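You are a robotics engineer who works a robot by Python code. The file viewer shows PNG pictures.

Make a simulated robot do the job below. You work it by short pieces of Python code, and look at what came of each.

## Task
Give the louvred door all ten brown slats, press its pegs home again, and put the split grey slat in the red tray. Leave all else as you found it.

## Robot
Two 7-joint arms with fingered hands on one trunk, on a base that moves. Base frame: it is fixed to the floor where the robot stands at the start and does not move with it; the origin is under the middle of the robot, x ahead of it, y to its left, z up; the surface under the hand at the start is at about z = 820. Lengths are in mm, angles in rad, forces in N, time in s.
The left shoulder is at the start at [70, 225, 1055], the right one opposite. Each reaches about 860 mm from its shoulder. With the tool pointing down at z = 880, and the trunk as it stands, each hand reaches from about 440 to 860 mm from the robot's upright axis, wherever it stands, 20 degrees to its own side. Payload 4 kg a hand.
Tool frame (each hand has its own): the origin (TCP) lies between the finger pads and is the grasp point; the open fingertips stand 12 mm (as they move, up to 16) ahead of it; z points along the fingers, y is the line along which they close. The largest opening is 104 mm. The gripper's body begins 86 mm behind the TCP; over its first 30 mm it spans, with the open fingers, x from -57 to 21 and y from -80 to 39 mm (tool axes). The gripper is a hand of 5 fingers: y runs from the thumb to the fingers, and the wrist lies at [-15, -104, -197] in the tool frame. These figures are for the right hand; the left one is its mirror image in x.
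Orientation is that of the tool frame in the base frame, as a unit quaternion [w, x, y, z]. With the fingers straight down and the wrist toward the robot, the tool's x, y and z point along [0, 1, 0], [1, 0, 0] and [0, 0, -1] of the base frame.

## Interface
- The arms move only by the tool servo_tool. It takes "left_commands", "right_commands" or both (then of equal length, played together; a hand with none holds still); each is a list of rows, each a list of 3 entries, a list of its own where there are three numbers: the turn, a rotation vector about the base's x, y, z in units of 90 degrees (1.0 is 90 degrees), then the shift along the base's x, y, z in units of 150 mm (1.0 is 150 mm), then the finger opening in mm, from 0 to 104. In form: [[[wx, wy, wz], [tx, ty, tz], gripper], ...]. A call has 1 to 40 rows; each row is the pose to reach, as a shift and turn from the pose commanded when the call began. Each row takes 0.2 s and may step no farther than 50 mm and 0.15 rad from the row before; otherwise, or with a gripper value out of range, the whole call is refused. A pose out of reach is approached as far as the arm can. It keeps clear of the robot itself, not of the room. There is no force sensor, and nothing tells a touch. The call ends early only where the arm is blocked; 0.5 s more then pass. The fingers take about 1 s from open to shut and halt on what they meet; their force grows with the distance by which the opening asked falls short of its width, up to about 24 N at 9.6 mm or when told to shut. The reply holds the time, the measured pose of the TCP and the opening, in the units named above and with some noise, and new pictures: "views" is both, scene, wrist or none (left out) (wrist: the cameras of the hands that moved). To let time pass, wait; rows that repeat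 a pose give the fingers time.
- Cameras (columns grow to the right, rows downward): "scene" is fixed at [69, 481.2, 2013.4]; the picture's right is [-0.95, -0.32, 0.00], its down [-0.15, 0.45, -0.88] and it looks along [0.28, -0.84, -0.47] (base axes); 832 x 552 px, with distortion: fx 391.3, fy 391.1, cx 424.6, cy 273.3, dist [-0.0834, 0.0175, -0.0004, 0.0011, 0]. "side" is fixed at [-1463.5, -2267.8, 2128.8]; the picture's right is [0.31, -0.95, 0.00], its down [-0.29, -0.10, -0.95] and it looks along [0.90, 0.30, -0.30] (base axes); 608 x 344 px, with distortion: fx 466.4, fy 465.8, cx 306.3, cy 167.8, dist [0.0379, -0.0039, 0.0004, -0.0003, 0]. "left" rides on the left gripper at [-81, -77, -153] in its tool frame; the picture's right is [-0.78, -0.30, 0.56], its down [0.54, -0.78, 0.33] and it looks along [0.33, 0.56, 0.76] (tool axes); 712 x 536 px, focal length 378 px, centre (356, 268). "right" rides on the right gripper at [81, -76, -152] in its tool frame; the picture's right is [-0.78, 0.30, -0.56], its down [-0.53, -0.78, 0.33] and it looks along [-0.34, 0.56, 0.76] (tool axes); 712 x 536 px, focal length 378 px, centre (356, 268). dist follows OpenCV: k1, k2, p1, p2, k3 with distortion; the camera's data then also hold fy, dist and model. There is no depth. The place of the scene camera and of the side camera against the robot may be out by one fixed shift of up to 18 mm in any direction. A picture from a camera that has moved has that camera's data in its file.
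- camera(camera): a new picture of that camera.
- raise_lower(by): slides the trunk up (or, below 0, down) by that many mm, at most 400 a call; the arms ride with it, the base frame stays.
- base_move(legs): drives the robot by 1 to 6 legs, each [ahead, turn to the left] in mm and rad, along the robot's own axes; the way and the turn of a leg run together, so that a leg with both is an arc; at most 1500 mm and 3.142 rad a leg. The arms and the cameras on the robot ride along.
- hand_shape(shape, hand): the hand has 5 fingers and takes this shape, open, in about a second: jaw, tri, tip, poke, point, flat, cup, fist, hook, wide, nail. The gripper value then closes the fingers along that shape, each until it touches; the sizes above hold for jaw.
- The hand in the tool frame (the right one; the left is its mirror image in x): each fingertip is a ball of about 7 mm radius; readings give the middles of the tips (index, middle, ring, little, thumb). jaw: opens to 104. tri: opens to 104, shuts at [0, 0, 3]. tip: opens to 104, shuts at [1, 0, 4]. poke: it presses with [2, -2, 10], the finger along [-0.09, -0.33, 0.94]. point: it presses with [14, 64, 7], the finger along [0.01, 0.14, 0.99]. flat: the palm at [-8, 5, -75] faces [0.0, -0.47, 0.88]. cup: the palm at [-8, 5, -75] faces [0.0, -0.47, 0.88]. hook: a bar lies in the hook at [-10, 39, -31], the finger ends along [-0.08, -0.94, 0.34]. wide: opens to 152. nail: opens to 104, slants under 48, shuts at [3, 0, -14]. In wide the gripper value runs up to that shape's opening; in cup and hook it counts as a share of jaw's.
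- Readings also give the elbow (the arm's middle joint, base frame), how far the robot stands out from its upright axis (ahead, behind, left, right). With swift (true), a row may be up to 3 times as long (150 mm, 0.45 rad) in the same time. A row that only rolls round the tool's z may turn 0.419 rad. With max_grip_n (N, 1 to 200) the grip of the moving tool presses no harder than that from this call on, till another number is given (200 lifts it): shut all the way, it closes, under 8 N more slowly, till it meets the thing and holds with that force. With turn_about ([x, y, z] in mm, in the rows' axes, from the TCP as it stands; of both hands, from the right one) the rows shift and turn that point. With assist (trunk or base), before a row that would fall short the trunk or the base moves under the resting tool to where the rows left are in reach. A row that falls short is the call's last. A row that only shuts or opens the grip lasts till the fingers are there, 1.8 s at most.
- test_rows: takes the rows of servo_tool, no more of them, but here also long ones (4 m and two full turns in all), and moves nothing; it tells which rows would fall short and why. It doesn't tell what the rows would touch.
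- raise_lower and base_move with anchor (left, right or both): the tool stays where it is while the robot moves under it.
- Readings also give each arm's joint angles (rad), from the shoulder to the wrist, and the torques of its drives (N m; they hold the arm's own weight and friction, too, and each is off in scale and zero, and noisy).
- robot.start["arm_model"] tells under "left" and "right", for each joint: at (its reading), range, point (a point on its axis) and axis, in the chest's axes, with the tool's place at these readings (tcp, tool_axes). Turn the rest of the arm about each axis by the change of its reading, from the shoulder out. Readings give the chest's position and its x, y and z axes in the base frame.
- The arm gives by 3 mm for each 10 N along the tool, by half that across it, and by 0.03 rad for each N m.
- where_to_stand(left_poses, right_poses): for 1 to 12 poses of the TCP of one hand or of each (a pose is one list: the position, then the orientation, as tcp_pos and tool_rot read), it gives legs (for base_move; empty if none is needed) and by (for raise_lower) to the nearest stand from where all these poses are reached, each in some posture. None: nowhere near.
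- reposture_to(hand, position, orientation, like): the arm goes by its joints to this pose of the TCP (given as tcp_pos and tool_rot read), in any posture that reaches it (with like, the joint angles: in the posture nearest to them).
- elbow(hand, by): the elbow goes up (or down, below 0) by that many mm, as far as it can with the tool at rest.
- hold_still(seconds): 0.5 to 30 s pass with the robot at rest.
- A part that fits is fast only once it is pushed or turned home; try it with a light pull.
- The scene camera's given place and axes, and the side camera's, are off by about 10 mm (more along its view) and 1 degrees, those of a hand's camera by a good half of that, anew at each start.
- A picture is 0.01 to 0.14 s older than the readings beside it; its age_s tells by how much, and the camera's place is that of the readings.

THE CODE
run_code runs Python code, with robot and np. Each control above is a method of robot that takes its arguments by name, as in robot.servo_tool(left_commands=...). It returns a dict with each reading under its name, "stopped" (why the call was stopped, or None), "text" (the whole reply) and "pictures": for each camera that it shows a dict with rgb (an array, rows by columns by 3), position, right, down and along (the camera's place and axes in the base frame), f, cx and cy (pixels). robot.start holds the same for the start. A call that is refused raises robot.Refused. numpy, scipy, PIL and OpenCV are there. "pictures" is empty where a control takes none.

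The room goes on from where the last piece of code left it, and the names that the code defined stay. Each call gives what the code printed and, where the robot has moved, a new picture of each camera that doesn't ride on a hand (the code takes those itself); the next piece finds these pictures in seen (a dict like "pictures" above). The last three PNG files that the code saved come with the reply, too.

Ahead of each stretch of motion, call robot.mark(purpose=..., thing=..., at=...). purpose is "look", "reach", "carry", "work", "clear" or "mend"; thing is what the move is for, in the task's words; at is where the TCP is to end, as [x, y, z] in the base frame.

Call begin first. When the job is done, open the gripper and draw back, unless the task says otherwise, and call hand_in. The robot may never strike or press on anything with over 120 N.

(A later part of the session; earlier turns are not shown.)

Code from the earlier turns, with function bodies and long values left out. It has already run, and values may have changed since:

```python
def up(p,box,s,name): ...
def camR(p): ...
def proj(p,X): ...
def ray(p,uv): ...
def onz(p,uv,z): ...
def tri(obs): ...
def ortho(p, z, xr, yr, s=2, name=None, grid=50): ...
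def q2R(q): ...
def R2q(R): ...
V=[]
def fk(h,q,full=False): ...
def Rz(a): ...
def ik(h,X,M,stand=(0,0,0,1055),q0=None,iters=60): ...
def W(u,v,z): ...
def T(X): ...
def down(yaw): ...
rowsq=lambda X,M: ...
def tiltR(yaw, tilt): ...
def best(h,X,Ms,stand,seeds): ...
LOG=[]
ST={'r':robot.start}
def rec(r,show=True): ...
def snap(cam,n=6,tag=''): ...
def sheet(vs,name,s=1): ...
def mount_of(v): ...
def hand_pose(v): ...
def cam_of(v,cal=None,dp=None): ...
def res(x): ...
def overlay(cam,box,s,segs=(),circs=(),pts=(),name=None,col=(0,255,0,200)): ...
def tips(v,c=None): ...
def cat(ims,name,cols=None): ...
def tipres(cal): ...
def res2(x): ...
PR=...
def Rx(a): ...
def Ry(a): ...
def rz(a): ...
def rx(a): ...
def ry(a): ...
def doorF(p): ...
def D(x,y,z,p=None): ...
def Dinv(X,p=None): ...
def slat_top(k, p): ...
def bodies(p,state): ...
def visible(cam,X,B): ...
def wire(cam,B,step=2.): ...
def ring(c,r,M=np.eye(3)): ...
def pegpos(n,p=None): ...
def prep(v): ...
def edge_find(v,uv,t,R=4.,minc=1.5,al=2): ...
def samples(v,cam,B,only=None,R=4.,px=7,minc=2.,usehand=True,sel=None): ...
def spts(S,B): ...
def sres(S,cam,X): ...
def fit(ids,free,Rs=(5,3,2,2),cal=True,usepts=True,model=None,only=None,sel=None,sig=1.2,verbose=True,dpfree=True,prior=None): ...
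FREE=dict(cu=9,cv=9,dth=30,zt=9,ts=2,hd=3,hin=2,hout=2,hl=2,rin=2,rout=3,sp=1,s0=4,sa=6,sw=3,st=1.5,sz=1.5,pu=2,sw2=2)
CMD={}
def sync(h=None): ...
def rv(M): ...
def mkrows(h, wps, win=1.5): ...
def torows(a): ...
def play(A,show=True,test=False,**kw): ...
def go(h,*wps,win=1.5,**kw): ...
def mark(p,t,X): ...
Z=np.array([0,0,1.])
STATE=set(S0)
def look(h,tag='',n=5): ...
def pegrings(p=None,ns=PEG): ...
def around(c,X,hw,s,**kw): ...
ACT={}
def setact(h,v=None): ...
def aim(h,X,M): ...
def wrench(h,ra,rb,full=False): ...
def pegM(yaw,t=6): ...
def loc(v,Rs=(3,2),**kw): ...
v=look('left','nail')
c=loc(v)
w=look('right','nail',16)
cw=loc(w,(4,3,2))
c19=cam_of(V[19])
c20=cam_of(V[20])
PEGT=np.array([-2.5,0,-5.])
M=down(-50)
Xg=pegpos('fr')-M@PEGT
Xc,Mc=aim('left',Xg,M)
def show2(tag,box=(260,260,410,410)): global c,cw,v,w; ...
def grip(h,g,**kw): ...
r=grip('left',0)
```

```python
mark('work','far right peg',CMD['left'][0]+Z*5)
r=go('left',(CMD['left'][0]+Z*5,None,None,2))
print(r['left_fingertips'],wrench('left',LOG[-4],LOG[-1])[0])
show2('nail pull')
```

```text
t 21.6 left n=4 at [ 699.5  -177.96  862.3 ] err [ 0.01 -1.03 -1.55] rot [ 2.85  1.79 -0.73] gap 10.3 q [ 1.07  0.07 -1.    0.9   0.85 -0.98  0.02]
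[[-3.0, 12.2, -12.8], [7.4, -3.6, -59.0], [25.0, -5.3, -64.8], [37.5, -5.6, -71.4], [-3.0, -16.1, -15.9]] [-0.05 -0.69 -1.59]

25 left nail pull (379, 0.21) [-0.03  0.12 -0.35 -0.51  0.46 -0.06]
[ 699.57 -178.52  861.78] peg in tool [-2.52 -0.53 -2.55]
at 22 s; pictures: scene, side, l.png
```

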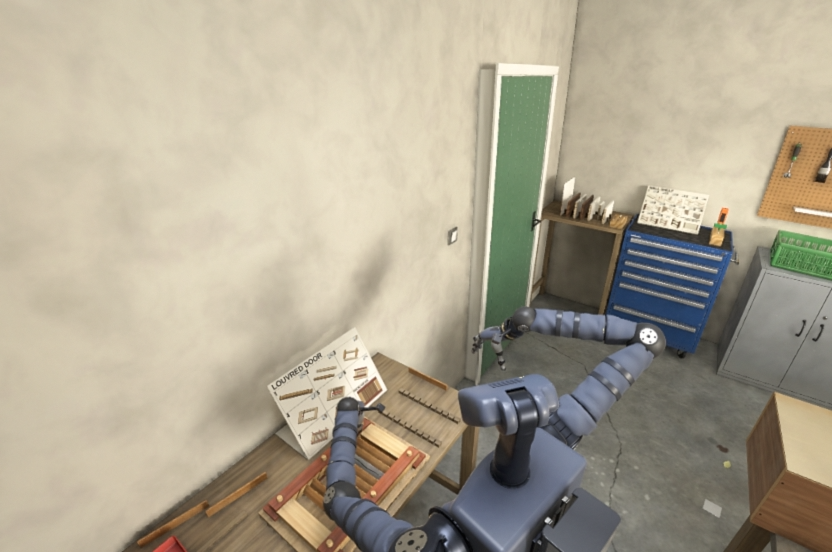

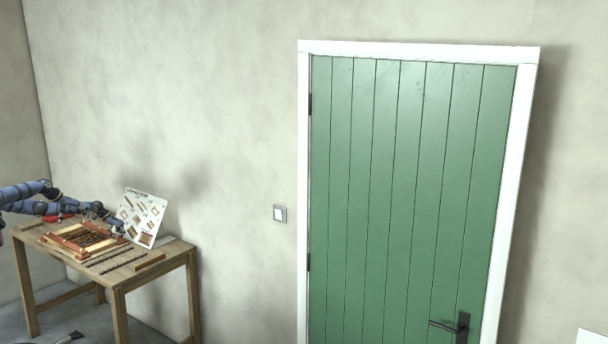

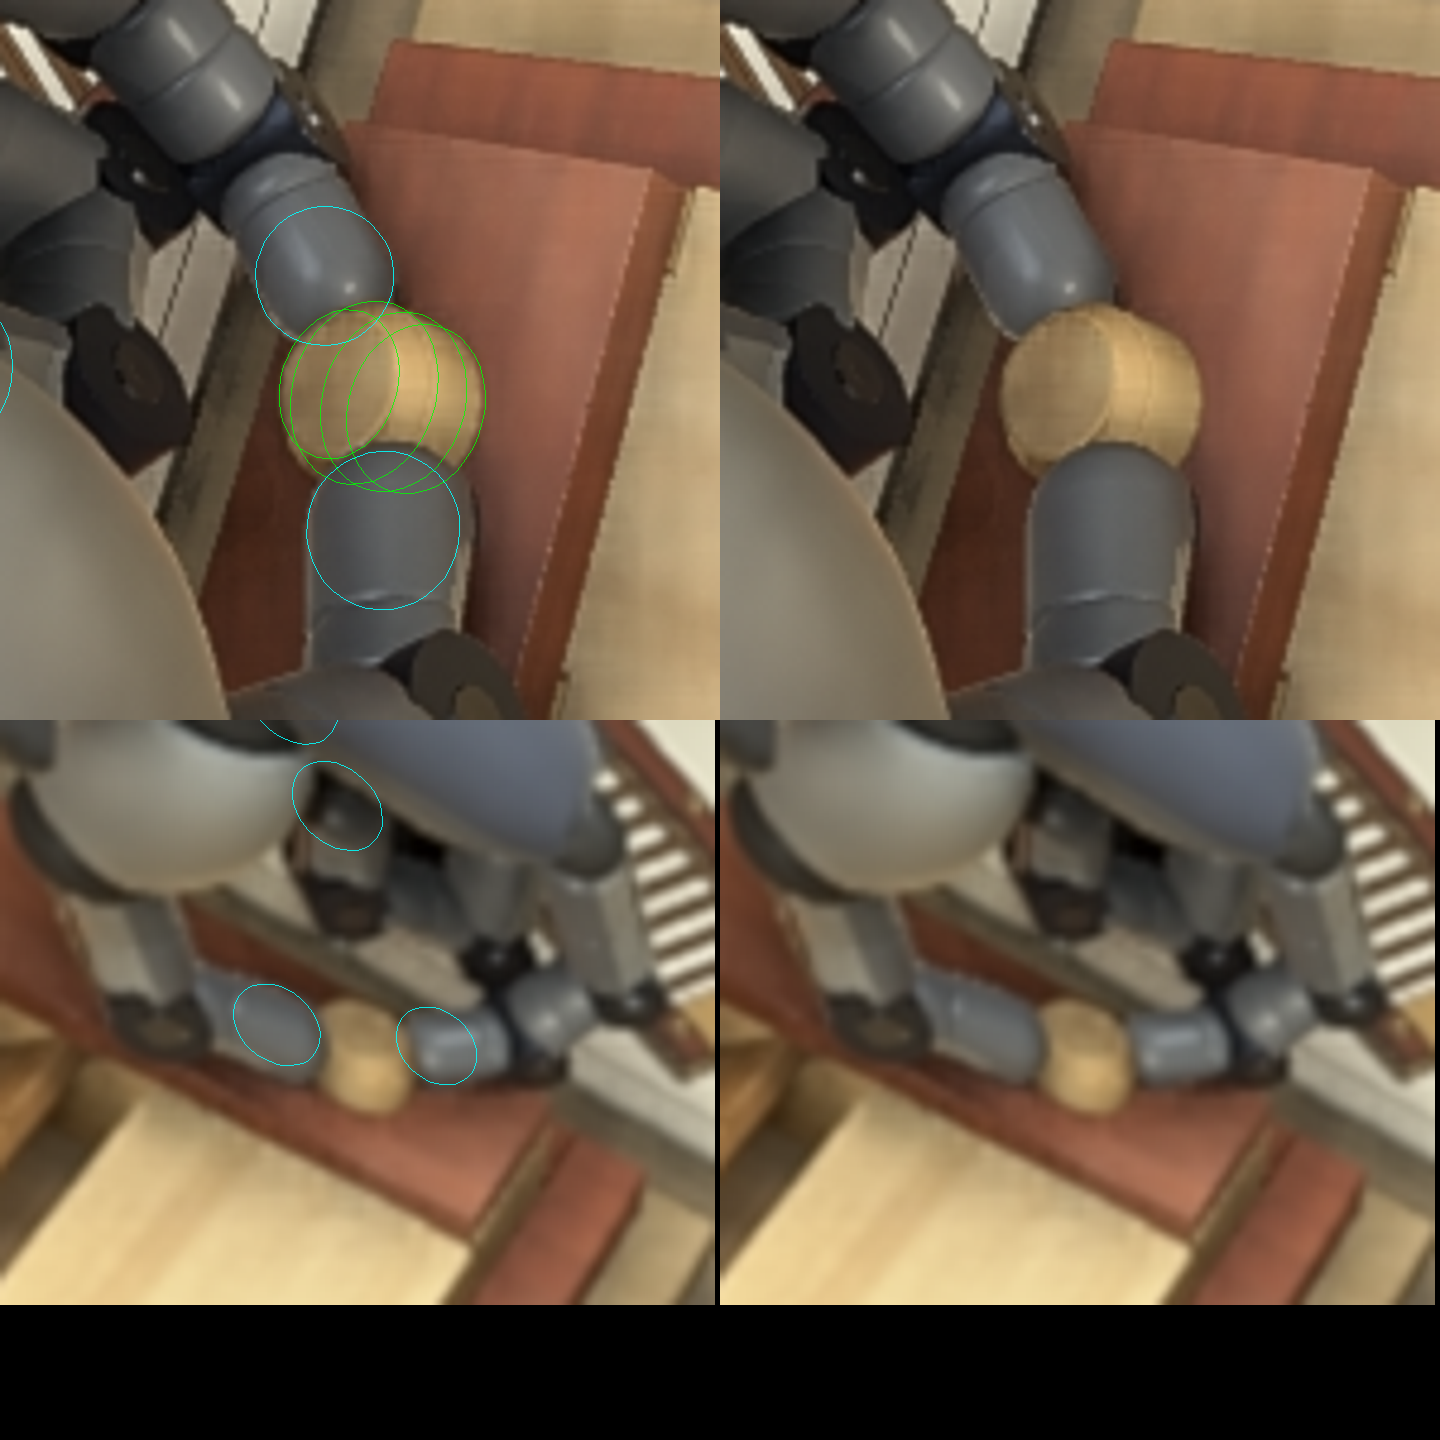

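```python
r=go('left',(CMD['left'][0]+Z*4,None,None,2))
print(r['left_fingertips'],wrench('left',LOG[-5],LOG[-1])[0])
show2('nail pull2')
up(v,(300,230,712,536),3.4,'r.png')
```

```text
t 22.5 left n=4 at [ 699.72 -177.68  865.9 ] err [ 0.24 -0.75 -1.95] rot [-0.67 -0.11  1.24] gap 10.1 q [ 1.07  0.07 -1.    0.91  0.85 -0.99  0.03]
[[-3.0, 12.2, -12.8], [7.4, -3.6, -59.0], [25.0, -5.3, -64.8], [37.5, -5.6, -71.4], [-2.7, -16.7, -13.4]] [ 1.79 -0.26 -3.75]

27 left nail pull2 (295, 0.4) [ 0.48 -0.31 -1.83 -0.45 -0.38 -0.52]
[ 700.16 -178.46  863.85] peg in tool [-3.01 -0.85 -0.48]
at 23 s; pictures: scene, side, l.png, r.png
```

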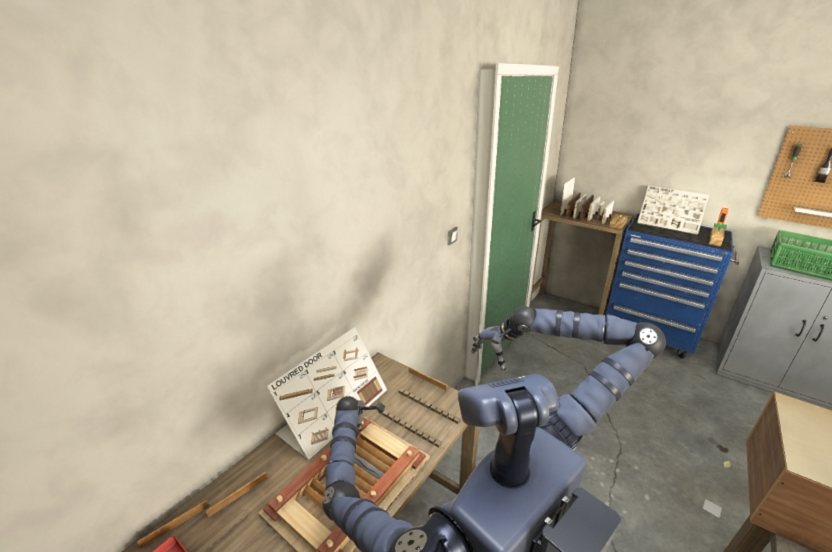

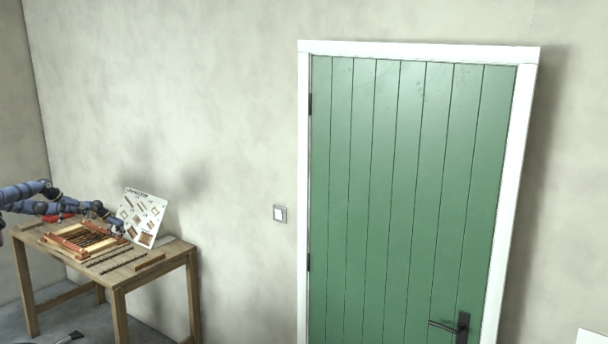

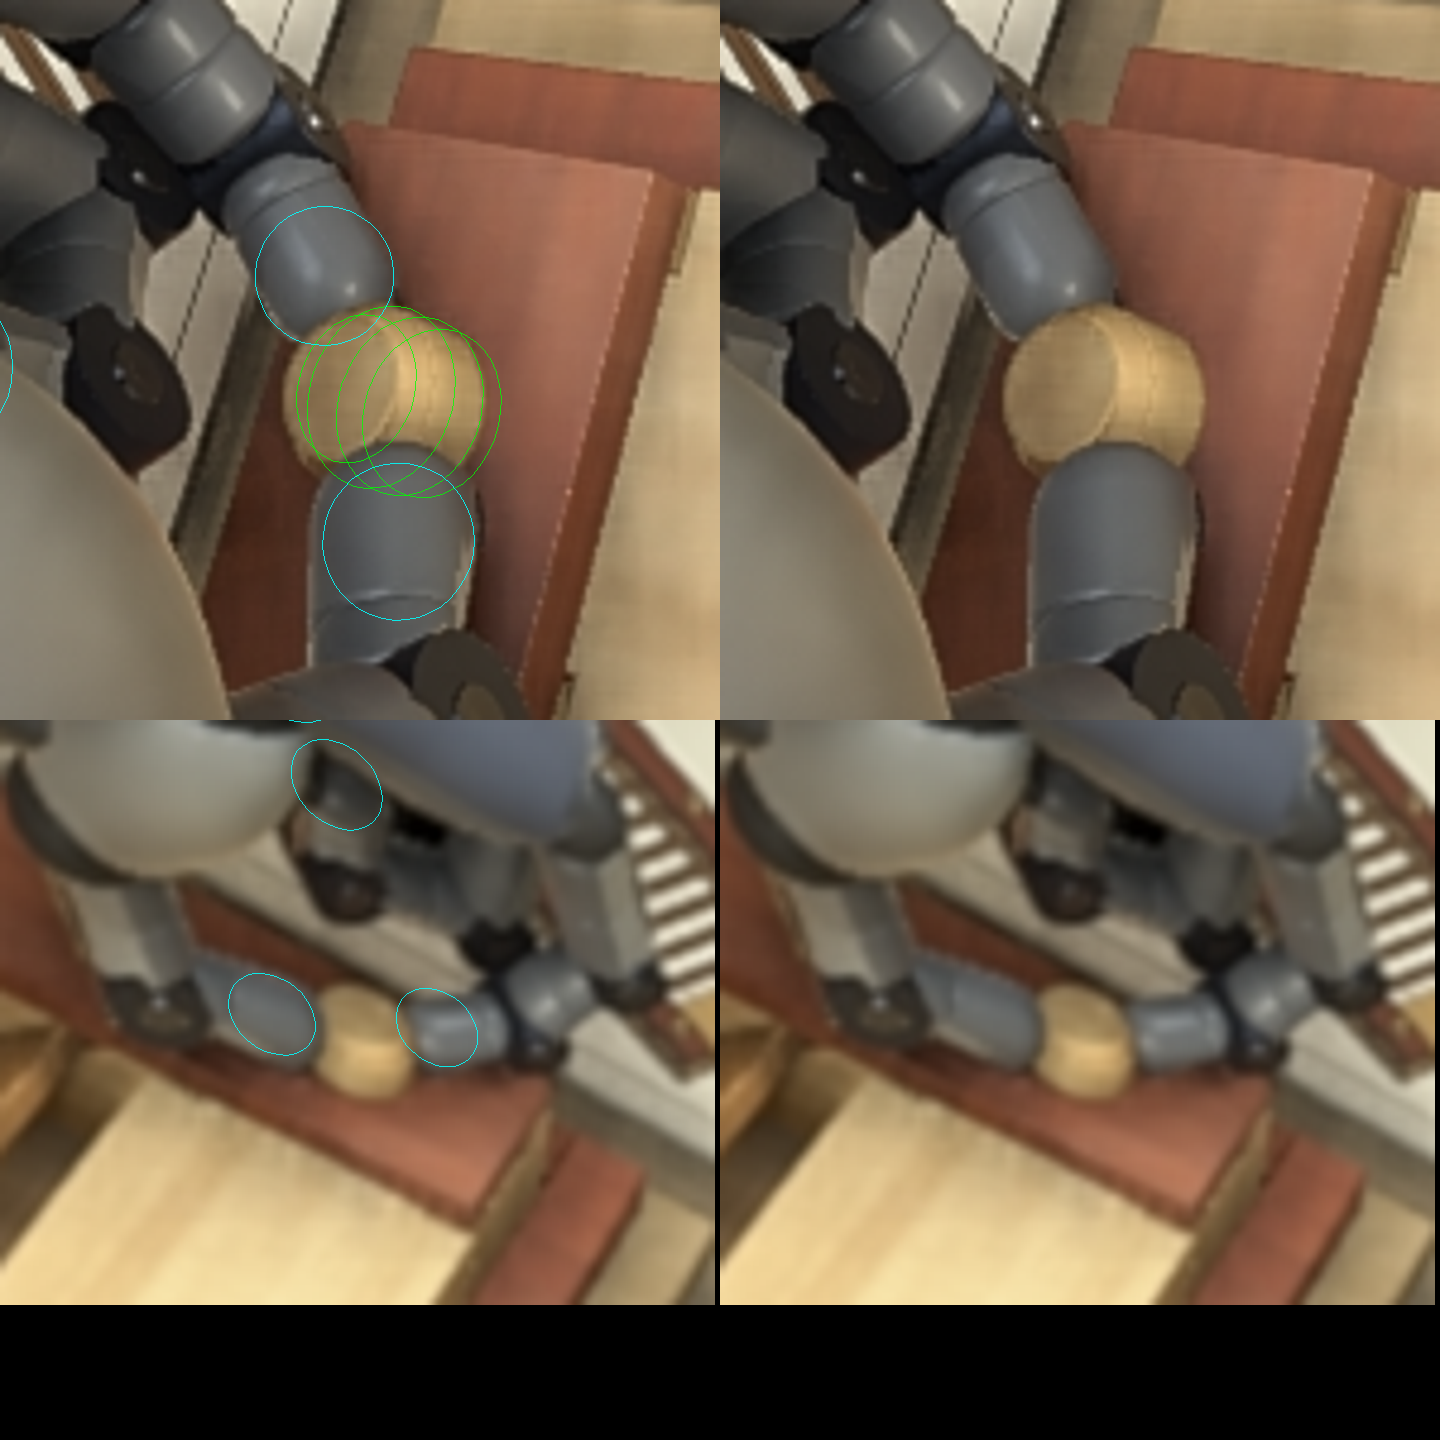

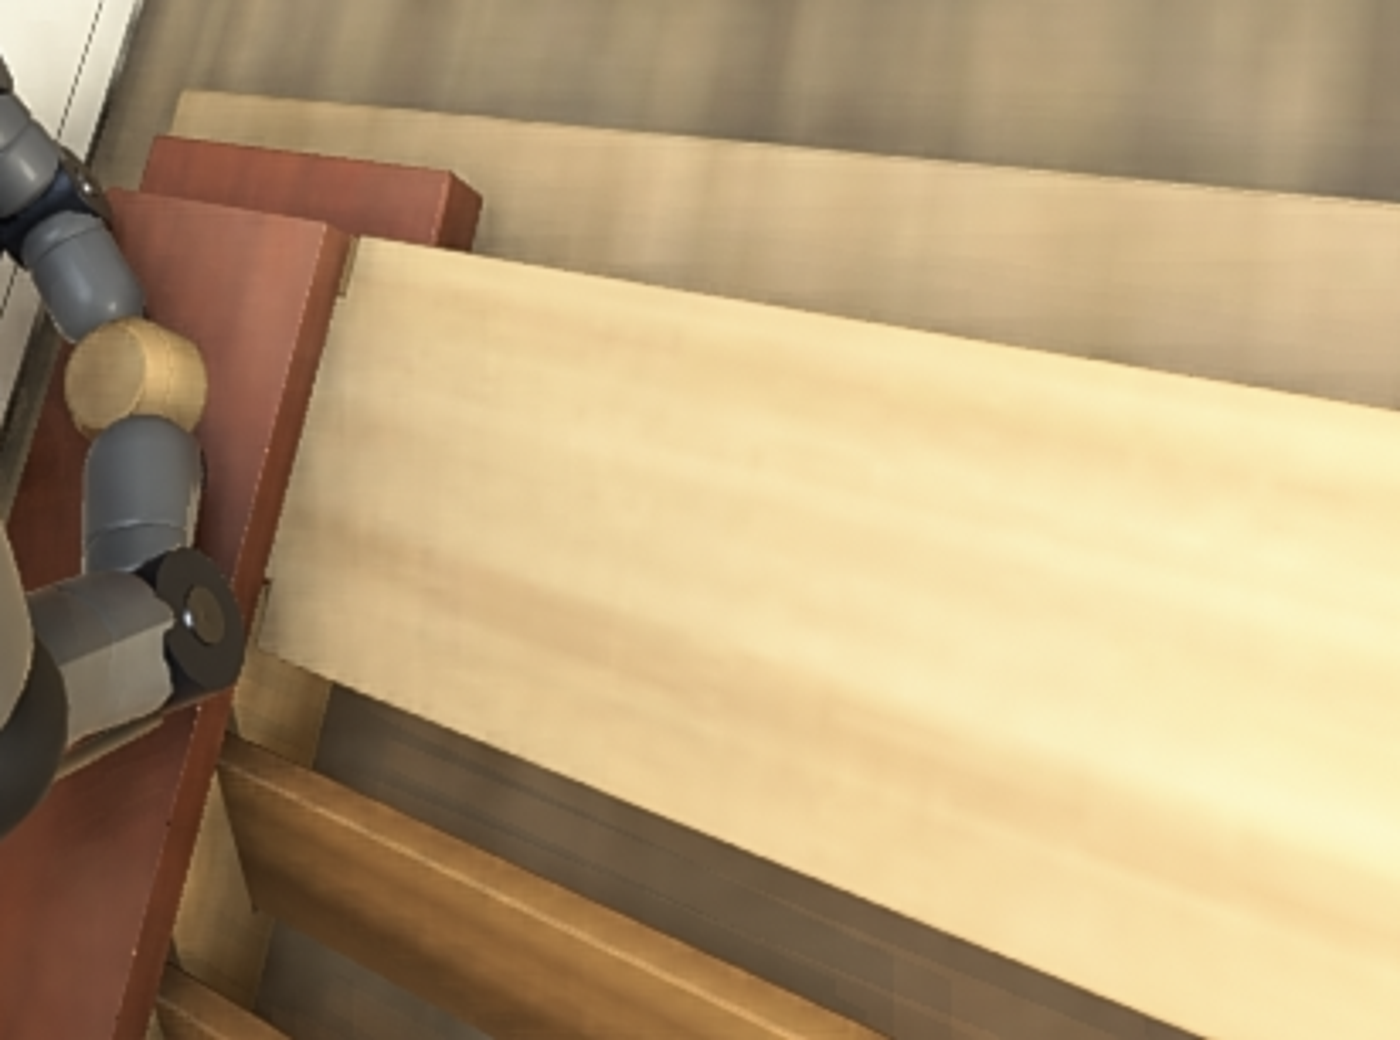

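```python
mark('mend','louvred door',CMD['left'][0]-Z*6.5)
r=go('left',(CMD['left'][0]-Z*6.5,None,None,3))
def caps(h,X,M,shape,elbow=None):
    C=[((-15,-104,-197),(-15,-104,-197),46),((-32,-70,-150),(-36,18,-78),22),((0,-70,-150),(2,20,-74),22),((5,-55,-105),(5,-45,-60),25),
       ((81,-76,-152),(88,-88,-168),24),((85,-82,-160),(20,-92,-178),10)]
    if shape=='nail': C+=[((5,35,-68),(4,47,-35),11),((4,47,-35),(3,12,-13),9),((5,-45,-60),(4,-42,-22),12),((4,-42,-22),(3,-14,-14),9),((-12,35,-68),(-12,15,-35),11),((-45,28,-72),(-42,10,-45),11)]
    elif shape=='poke': C+=[((5,33,-68),(4,20,-30),10),((4,20,-30),(2,0,3),8),((5,-45,-60),(5,-25,-35),12),((-12,32,-68),(-12,15,-35),10),((-45,28,-72),(-42,10,-45),11)]
    else: C+=[((x,35,-68),(x,48,-25),10) for x in(6,-11,-28,-45)]+[((x,48,-25),(x,22,4),8) for x in(6,-11,-28)]+[((5,-45,-60),(0,-22,4),11)]
    m=np.array([-1 if h=='left' else 1,1,1.]);o=[(X+M@(m*a),X+M@(m*b),r_) for a,b,r_ in C]
    if elbow is not None: o.append((o[0][0],np.array(elbow),48))
    return o
def clear(A,B):
    t=np.linspace(0,1,13)[:,None];best=(1e9,)
    for i,(a,b,r1) in enumerate(A):
        for j,(c_,d,r2) in enumerate(B):
            dd=np.linalg.norm((a+t*(b-a))[:,None]-(c_+t*(d-c_))[None],axis=2).min()-r1-r2
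            if dd<best[0]: best=(round(dd,1),i,j)
    return best
def stand():
    r=ST['r'];c=r['chest position'];a=r['chest axes'][0];return (c[0],c[1],np.arctan2(a[1],a[0]),c[2])
POKE=np.array([2,-2,10.])
def pokepose(P,yaw,tilt):
    M=down(yaw)@rx(-np.radians(tilt));return P-M@POKE,M
print(T(pokepose(np.zeros(3),90,19)[1]@[-.09,-.33,.94]))
st=stand();qr=ST['r']['right_joint angles'];ql=ST['r']['left_joint angles']
def lpose(n,yaw): M=down(yaw);return pegpos(n)-M@np.array([-2.7,0,-4.5]),M
for x in(-10,10,30):
  for yaw,tilt in((90,19),(90,30),(70,19),(70,30),(50,30)):
    X,M=pokepose(D(x,-192,0),yaw,tilt);q,ep,er,mg,el=ik('right',X,M,st,qr);A=caps('right',X,M,'poke',el);o=[]
    for n,y in(('fr',-50),('nr',-90),('nr',-70)):
        Xl,Ml=lpose(n,y);ql_,_,_,_,ell=ik('left',Xl,Ml,st,ql);o.append(clear(A,caps('left',Xl,Ml,'nail',ell)))
    print(x,yaw,tilt,'ep %.1f mg %.2f'%(ep,mg),q,T(el),o)
```

```text
t 23.6 left n=4 at [ 698.6  -179.49  863.1 ] err [-0.88 -2.56  1.75] rot [-0.67 -0.11  1.24] gap 10.1 q [ 1.07  0.07 -1.    0.9   0.85 -0.98  0.02]
[ 0.09 -0.01 -1.  ]
-10 90 19 ep 106.8 mg 0.00 [-1.15  2.57  0.72  1.68  2.86 -0.58 -1.62] [ 268.31 -456.45 1307.  ] [(np.float64(24.0), 10, 3), (np.float64(18.1), 2, 1), (np.float64(15.2), 2, 11)]
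-10 90 30 ep 120.0 mg 0.00 [-1.15  2.52  0.76  1.71  2.86 -0.58 -1.61] [ 258.51 -466.89 1304.35] [(np.float64(36.6), 2, 4), (np.float64(19.9), 2, 1), (np.float64(19.8), 2, 11)]
-10 70 19 ep 86.5 mg 0.00 [-1.15  2.57  0.69  1.75  2.86 -0.28 -1.36] [ 268.15 -456.82 1306.53] [(np.float64(27.5), 2, 4), (np.float64(13.6), 2, 1), (np.float64(13.0), 2, 11)]
-10 70 30 ep 101.3 mg 0.00 [-1.15  2.5   0.73  1.81  2.86 -0.25 -1.37] [ 254.5  -471.18 1302.59] [(np.float64(37.5), 2, 4), (np.float64(12.0), 2, 1), (np.float64(12.4), 2, 11)]
-10 50 30 ep 73.0 mg 0.00 [-1.15  2.57  0.43  1.89 -1.33 -0.48  3.  ] [ 266.27 -460.21 1303.02] [(np.float64(37.6), 2, 4), (np.float64(-0.2), 2, 11), (np.float64(4.6), 2, 11)]
10 90 19 ep 117.8 mg 0.00 [-1.15  2.57  0.73  1.66  2.86 -0.59 -1.62] [ 268.35 -456.34 1307.15] [(np.float64(13.2), 10, 3), (np.float64(38.0), 2, 1), (np.float64(34.6), 2, 11)]
10 90 30 ep 126.2 mg 0.00 [-1.15  2.55  0.77  1.67  2.86 -0.59 -1.59] [ 265.86 -458.93 1306.84] [(np.float64(27.5), 10, 2), (np.float64(39.4), 2, 1), (np.float64(38.0), 2, 11)]
10 70 19 ep 97.2 mg 0.00 [-1.15  2.57  0.7   1.73  2.86 -0.3  -1.36] [ 268.2  -456.7  1306.69] [(np.float64(26.4), 2, 4), (np.float64(31.3), 3, 11), (np.float64(31.8), 2, 11)]
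10 70 30 ep 106.3 mg 0.00 [-1.15  2.54  0.74  1.76  2.86 -0.25 -1.34] [ 263.37 -461.86 1305.58] [(np.float64(35.2), 2, 4), (np.float64(30.9), 2, 1), (np.float64(30.2), 2, 11)]
10 50 30 ep 82.6 mg 0.00 [-1.15  2.57  0.46  1.87 -1.32 -0.45  3.  ] [ 266.5  -459.86 1303.32] [(np.float64(33.6), 2, 4), (np.float64(15.3), 2, 11), (np.float64(20.2), 2, 11)]
30 90 19 ep 129.1 mg 0.00 [-1.15  2.57  0.74  1.63  2.86 -0.59 -1.62] [ 268.39 -456.24 1307.28] [(np.float64(2.8), 10, 2), (np.float64(58.0), 2, 1), (np.float64(54.3), 2, 11)]
30 90 30 ep 135.3 mg 0.00 [-1.15  2.57  0.78  1.64  2.86 -0.59 -1.58] [ 268.54 -455.85 1307.81] [(np.float64(10.7), 10, 2), (np.float64(59.1), 2, 1), (np.float64(56.9), 2, 11)]
30 70 19 ep 108.5 mg 0.00 [-1.15  2.57  0.71  1.7   2.86 -0.31 -1.36] [ 268.25 -456.58 1306.84] [(np.float64(12.3), 10, 2), (np.float64(46.5), 3, 11), (np.float64(50.9), 2, 11)]
30 70 30 ep 113.6 mg 0.00 [-1.15  2.57  0.74  1.73  2.86 -0.26 -1.32] [ 268.39 -456.24 1307.28] [(np.float64(25.9), 10, 2), (np.float64(50.0), 2, 11), (np.float64(49.0), 2, 11)]
30 50 30 ep 92.8 mg 0.00 [-1.15  2.57  0.48  1.84 -1.31 -0.42  3.  ] [ 266.71 -459.53 1303.62] [(np.float64(34.2), 6, 3), (np.float64(13.8), 4, 2), (np.float64(16.9), 4, 2)]
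at 24 s; pictures: scene, side
```

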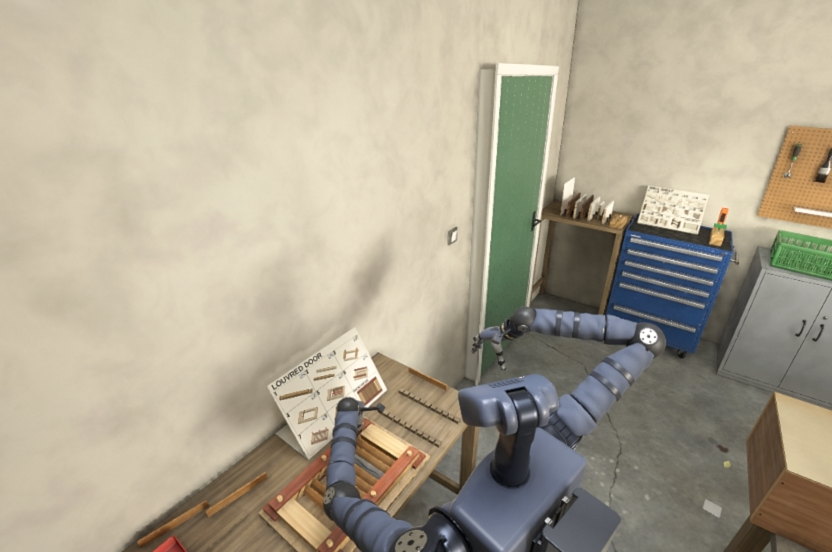

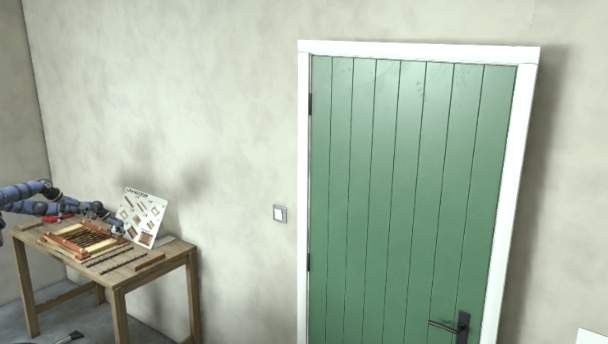

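```python
sync('right')
X,M=pokepose(D(10,-192,0),70,25)
print(best('right',X,[M],st,[[0.6,0.5,-0.6,1.4,1.8,-1.2,-1.3],[1.0,1.2,-1.0,1.4,1.8,-1.2,-1.3]]))
go('right',(X+Z*60+W(0,-30,0),M,None),(X+Z*10,None,None,25),test=True)
go('right',(W(480,-380,1050),down(20),None),(X+Z*60+W(0,-30,0),M,None),(X+Z*10,None,None,25),test=True)
```

```text
(np.float64(0.8772157919237835), 0, array([ 0.85,  0.48, -0.88,  1.15,  1.89, -1.06, -1.29]), np.float64(0.002795601415849672), np.float64(9.926762283337565e-06), array([ 112.25, -472.81, 1017.77]))
15 rows: right hand would fall short: row 10, 11, 12, 13, 14, 15 (row 10: joint 1, 5 at its end (1 is at the shoulder); short by 33.0 mm and 0.122 rad; another posture of the arm reaches the last pose; with assist the robot looks for a place from which the rows are in reach)
right fingertips at the last pose, as now bent (base frame): [[542.0, -311.0, 899.0], [557.0, -320.0, 899.0], [569.0, -331.0, 902.0], [575.0, -348.0, 919.0], [483.0, -399.0, 851.0]]
16 rows: right hand would fall short: row 10, 11, 12, 13, 14, 15, 16 (row 10: joint 1, 5 at its end (1 is at the shoulder); short by 6.0 mm and 0.017 rad; another posture of the arm reaches the last pose; with assist the robot looks for a place from which the rows are in reach)
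right fingertips at the last pose, as now bent (base frame): [[542.0, -311.0, 899.0], [557.0, -320.0, 899.0], [569.0, -331.0, 902.0], [575.0, -348.0, 919.0], [483.0, -399.0, 851.0]]
at 24 s; pictures: scene, side
```

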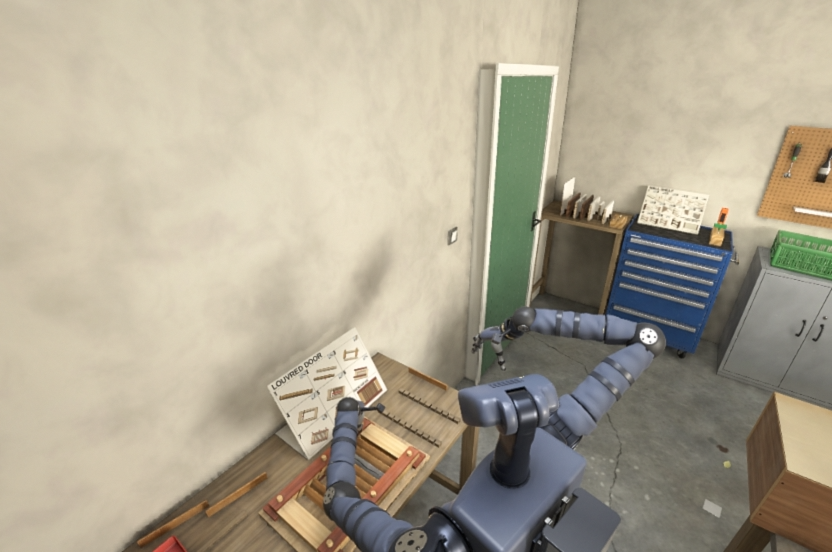

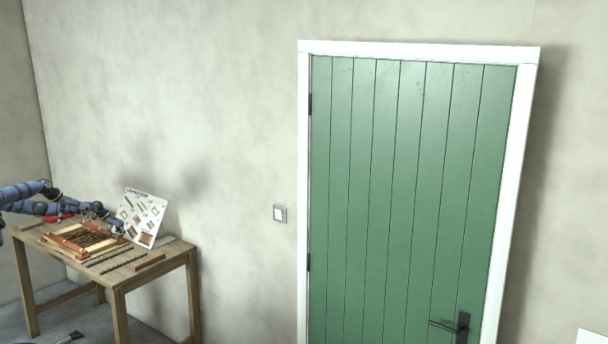

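```python
Xr,Mr=pokepose(D(-30,-300,130),70,25)
b=best('right',Xr,[Mr],st,[[0.85,0.48,-0.88,1.15,1.89,-1.06,-1.29]]);print(b);qt=b[2]
C=rz(st[2]);c0=np.array([st[0],st[1],st[3]])
Lc=caps('left',*CMD['left'],'nail',ST['r']['left_elbow'])
for t in np.linspace(0,1,9):
    q=np.array(qr)*(1-t)+qt*t;x,m,pts,_=fk('right',q,True)
    print('%.2f'%t,T(C@x+c0),T(C@pts[3]+c0),clear(caps('right',C@x+c0,C@m,'poke',C@pts[3]+c0),Lc))
```

```text
(np.float64(0.6912478521596122), 0, array([ 0.92,  0.73, -0.69,  1.34,  1.97, -1.32, -1.13]), np.float64(0.0007421837156582383), np.float64(4.751047395587006e-06), array([  56.33, -524.97, 1064.54]))
0.00 [ 329.33 -424.8  1180.31] [ -80.59 -474.86 1391.04] (np.float64(353.3), 7, 4)
0.12 [ 346.4  -449.88 1176.16] [ -72.38 -510.27 1340.03] (np.float64(358.7), 7, 4)
0.25 [ 366.37 -468.84 1160.38] [ -53.66 -537.05 1287.23] (np.float64(356.1), 7, 4)
0.38 [ 391.1  -477.6  1135.34] [ -25.   -554.27 1235.31] (np.float64(342.8), 7, 4)
0.50 [ 421.08 -472.93 1104.54] [  12.37 -561.27 1186.8 ] (np.float64(317.5), 7, 4)
0.62 [ 455.31 -452.85 1071.95] [  56.69 -557.73 1143.94] (np.float64(277.9), 6, 4)
0.75 [ 491.55 -416.7  1041.32] [ 105.7  -543.64 1108.52] (np.float64(226.6), 6, 4)
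0.88 [ 526.65 -365.22 1015.68] [ 156.84 -519.36 1081.82] (np.float64(165.2), 6, 4)
1.00 [ 557.09 -300.37  997.01] [ 207.35 -485.56 1064.54] (np.float64(95.1), 6, 4)
at 24 s; pictures: none, as the robot has not moved
```

```python
X,M=pokepose(D(10,-192,0),70,25)
mark('reach','louvred door (hold it down)',X)
r=rec(robot.hand_shape(shape='poke',hand='right'),False)
r=rec(robot.reposture_to(hand='right',position=[float(a) for a in Xr],orientation=R2q(Mr),like=[float(a) for a in qt]))
print(r['right_joint angles'],r['right_fingertips'],r['right_finger_gap'])
CMD['right']=(Xr,Mr)
w=look('right','beside rail',8);cw=loc(w,(4,3,2));v=look('left','door down');c=loc(v)
overlay(cw,(0,0,712,536),2,wire(cw,bodies(PR,STATE))+pegrings(PR),tips(w),name='l.png');up(v,(0,0,712,536),1.5,'r.png')
```

```text
t 28.6 stopped None
  left T=[ 696.63 -178.84  861.5 ] z=[-0.002, -0.001, -1.0] y=[0.642, -0.767, -0.0] gap 10.2
  right T=[ 556.73 -300.66  997.  ] z=[0.145, 0.402, -0.904] y=[0.309, 0.85, 0.428] gap 0.0
[0.899, 0.712, -0.635, 1.347, 1.937, -1.339, -1.11] [[2.9, -1.2, 3.2], [-8.8, -3.8, -46.5], [-25.5, -6.1, -56.1], [-36.3, -9.4, -61.1], [5.5, -3.1, -39.8]] 0.0

29 right beside rail (835, 0.24) [-0.65 -1.47 -1.18 -1.62  0.46  1.05]

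30 left door down (379, 0.22) [ 1.78  0.13 -0.13 -0.64  0.22  0.27]
at 29 s; pictures: scene, side, l.png, r.png
```

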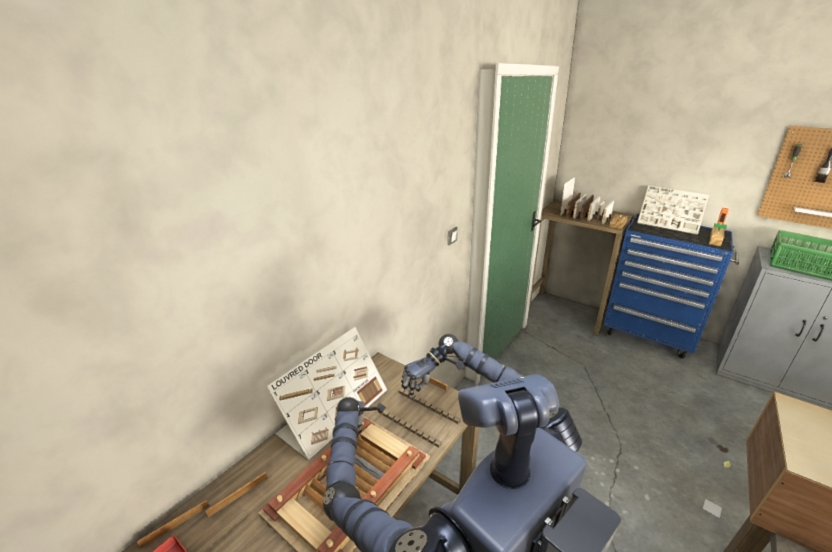

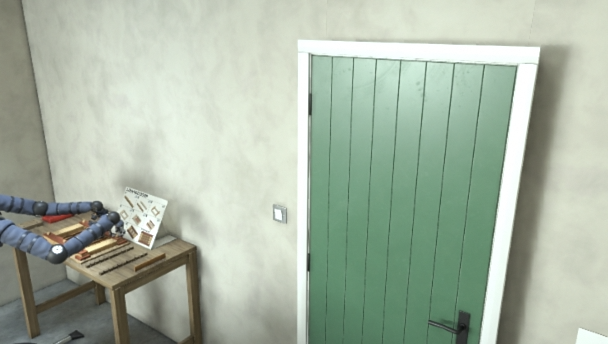

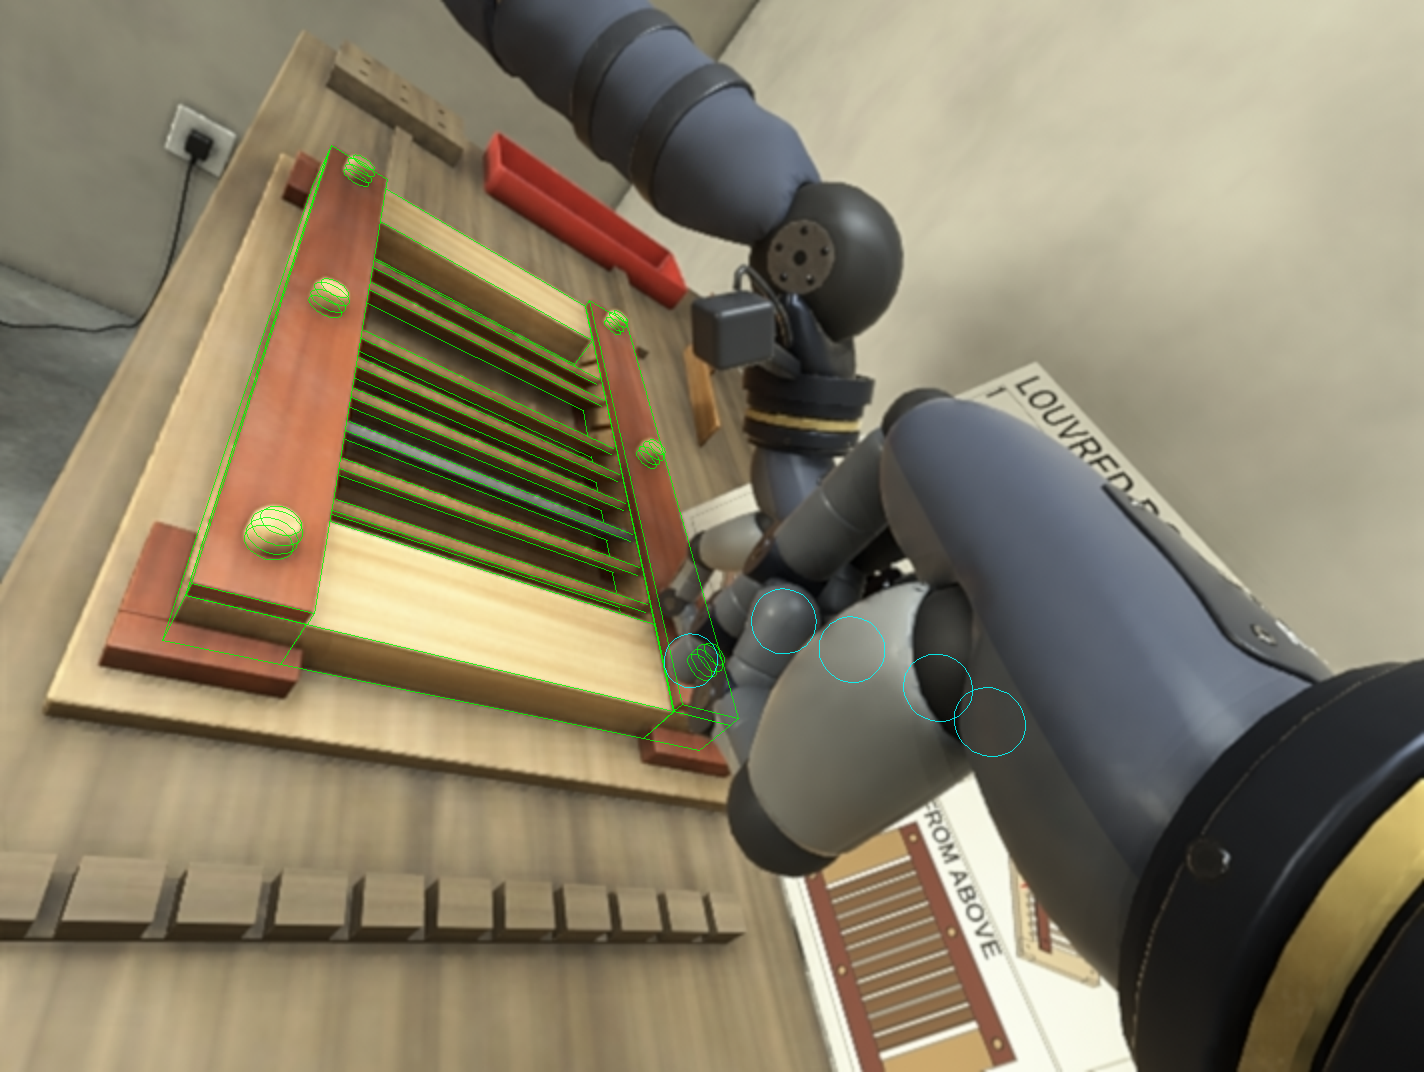

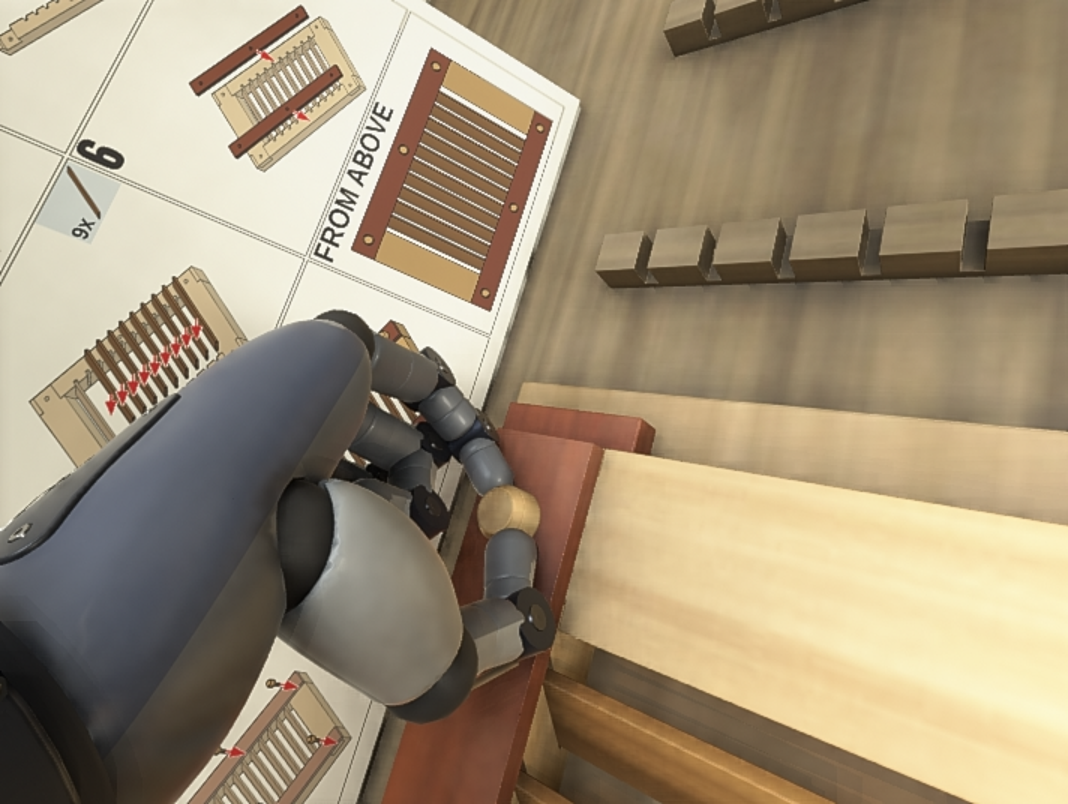

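```python
IDS=[0,1,4,5,6,7,9,19,29]
Xp=fit(IDS,FREE,Rs=(3,2,2))
setact('right',w)
X,M=pokepose(D(10,-190,0),70,25);Xc,Mc=aim('right',X,M)
wp=[(Xc+Z*35+W(-6,-25,0),Mc,None),(Xc+Z*6,None,None,22),(Xc-Z*8,None,None,6)]
A=mkrows('right',wp);Lc=caps('left',*CMD['left'],'nail',ST['r']['left_elbow'])
print([clear(caps('right',CMD['right'][0]+a[3:6],Mc,'poke'),Lc)[0] for a in A])
r=play({'right':A})
print(r['right_fingertips'],wrench('right',LOG[-2],LOG[-1])[0])
w=look('right','hold',8);cw=loc(w,(4,3,2));v=look('left','hold');c=loc(v);print(Dinv(cw['X']+cw['M']@POKE))
sheet([v,w],'l.png')
```

```text
L [-6.12 -0.18 -1.91 -6.4  -7.78  4.03 -0.43] [0.46 0.5  0.56 1.43 1.21 1.16 0.86]
R [  0.41  -8.66 -11.87  -2.95   7.93   4.03  -0.25] [0.52 0.49 0.62 1.23 1.06 1.08 0.91]
cu 586.75(0.43), cv 2.01(0.39), dth -6.91(1.32), zt 859.29(0.67), ts 7.31(0.15), hd 27.50(0.24), hin 90.21(0.13), hout 130.35(0.21), hl 209.77(0.28), rin 152.02(0.20), rout 209.68(0.27), sp 28.99(0.04), s0 1.90(0.09), sa 44.39(0.24), sw 28.99(0.19), st 5.04(0.06), sz -0.58(0.21), pu 110.30(0.15), sw2 40.27(0.10)
0 left start (895, 0.14) [-0.08  0.16 -0.09  0.26  0.07 -0.68]
1 right start (1010, 0.13) [-0.29  0.28 -0.2  -0.02  0.24 -0.1 ]
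4 left raised (731, 0.15) [-0.09 -0.57 -0.05 -0.64 -0.14 -0.14]
5 right raised (896, 0.16) [ 0.58 -0.36  0.17 -0.2  -0.57 -0.81]
6 left turned (723, 0.13) [ 0.39  0.11  0.15  0.37 -0.45  0.18]
7 right turned (272, 0.17) [-0.08  0.2   0.2  -0.07 -0.44  0.18]
9 left above fr (395, 0.13) [ 0.11 -0.03  0.55  0.34  0.17 -0.39]
19 left nail (413, 0.15) [-0.27  0.44 -0.54 -0.22  0.15  1.  ]
29 right beside rail (840, 0.21) [-0.27 -0.23 -0.2  -0.73  0.24  0.87]
[np.float64(84.5), np.float64(59.9), np.float64(34.1), np.float64(20.3), np.float64(19.9), np.float64(25.1), np.float64(30.6), np.float64(35.1), np.float64(36.9)]
t 30.9 right n=9 at [ 596.85 -191.78  867.3 ] err [-0.2  -0.81  5.8 ] rot [ 9.08 -8.56  3.01] gap 0.0 q [ 0.8   0.44 -0.76  1.16  1.79 -1.12 -1.26]
[[2.4, -0.8, 2.6], [-8.8, -3.8, -46.5], [-25.5, -6.1, -56.1], [-36.3, -9.4, -61.1], [5.5, -3.1, -39.8]] [-4.28 -4.3  12.87]

31 right hold (973, 0.17) [-0.03 -0.15 -0.25  0.28  1.05  0.54]

32 left hold (216, 0.28) [-0.08 -0.07  0.23 -0.2   0.29 -0.57]
[   9.72 -191.12   -0.92]
at 31 s; pictures: scene, side, l.png
```

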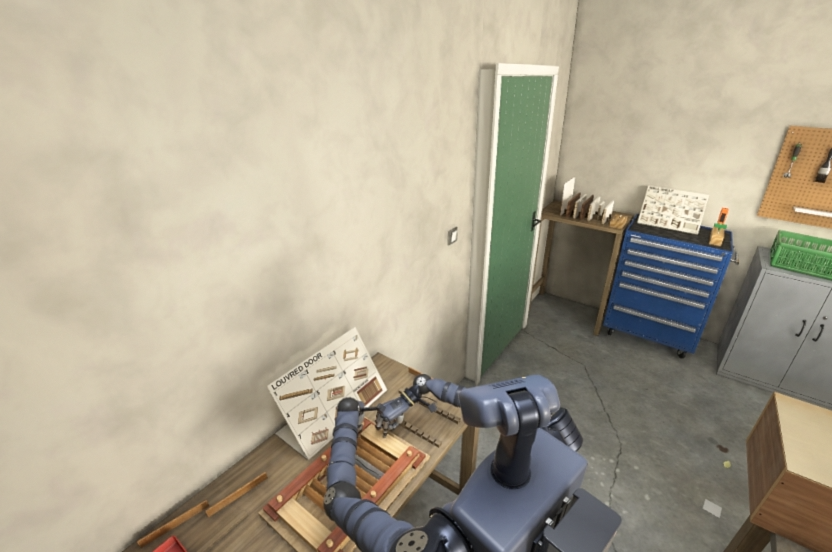

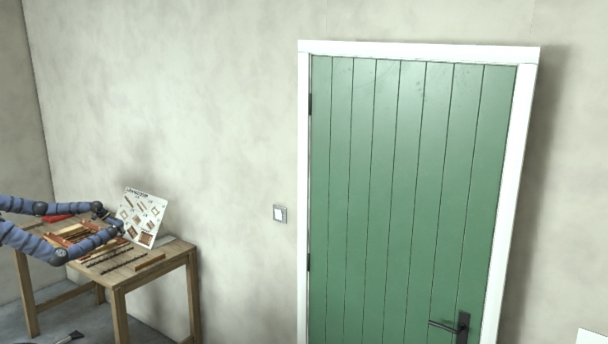

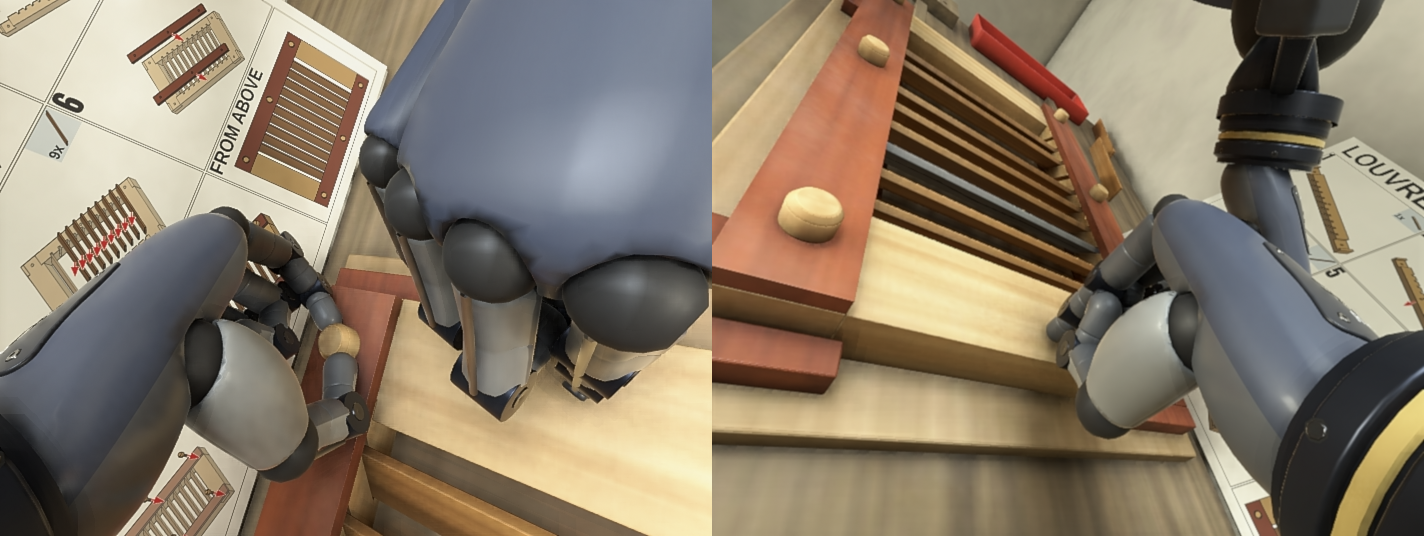

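```python
mark('work','far right peg',CMD['left'][0]+Z*8)
r=play({'left':mkrows('left',[(CMD['left'][0]+Z*8,None,None,2)]),'right':mkrows('right',[(CMD['right'][0]-Z*3,None,None,3)],1)})
print(r['left_fingertips'],wrench('left',LOG[-2],LOG[-1])[0],wrench('right',LOG[-3],LOG[-1])[0])
w=look('right','pull',8);v=look('left','pull');c=cam_of(v)
cat([up(V[32],(260,250,430,420),4.3,'l.png'),up(v,(260,250,430,420),4.3,'l.png')],'l.png');sheet([v,w],'r.png')
```

```text
t 32.3 left n=6 at [ 698.22 -177.2   862.8 ] err [-1.26 -0.27 -6.55] rot [7.32 1.94 1.23] gap 10.0 q [ 1.07  0.07 -1.    0.9   0.85 -0.99  0.02]
t 32.3 right n=6 at [ 596.97 -191.84  867.4 ] err [-0.07 -0.87  8.9 ] rot [12.98 -8.66  3.29] gap 0.0 q [ 0.8   0.44 -0.76  1.16  1.8  -1.12 -1.26]
[[-3.1, 12.2, -12.9], [7.4, -3.6, -59.0], [24.8, -4.2, -65.3], [37.5, -5.6, -71.4], [-2.7, -14.9, -13.3]] [ 0.24 -2.12 -9.04] [-5.99 -6.09 17.89]
at 32 s; pictures: scene, side, l.png, r.png
```

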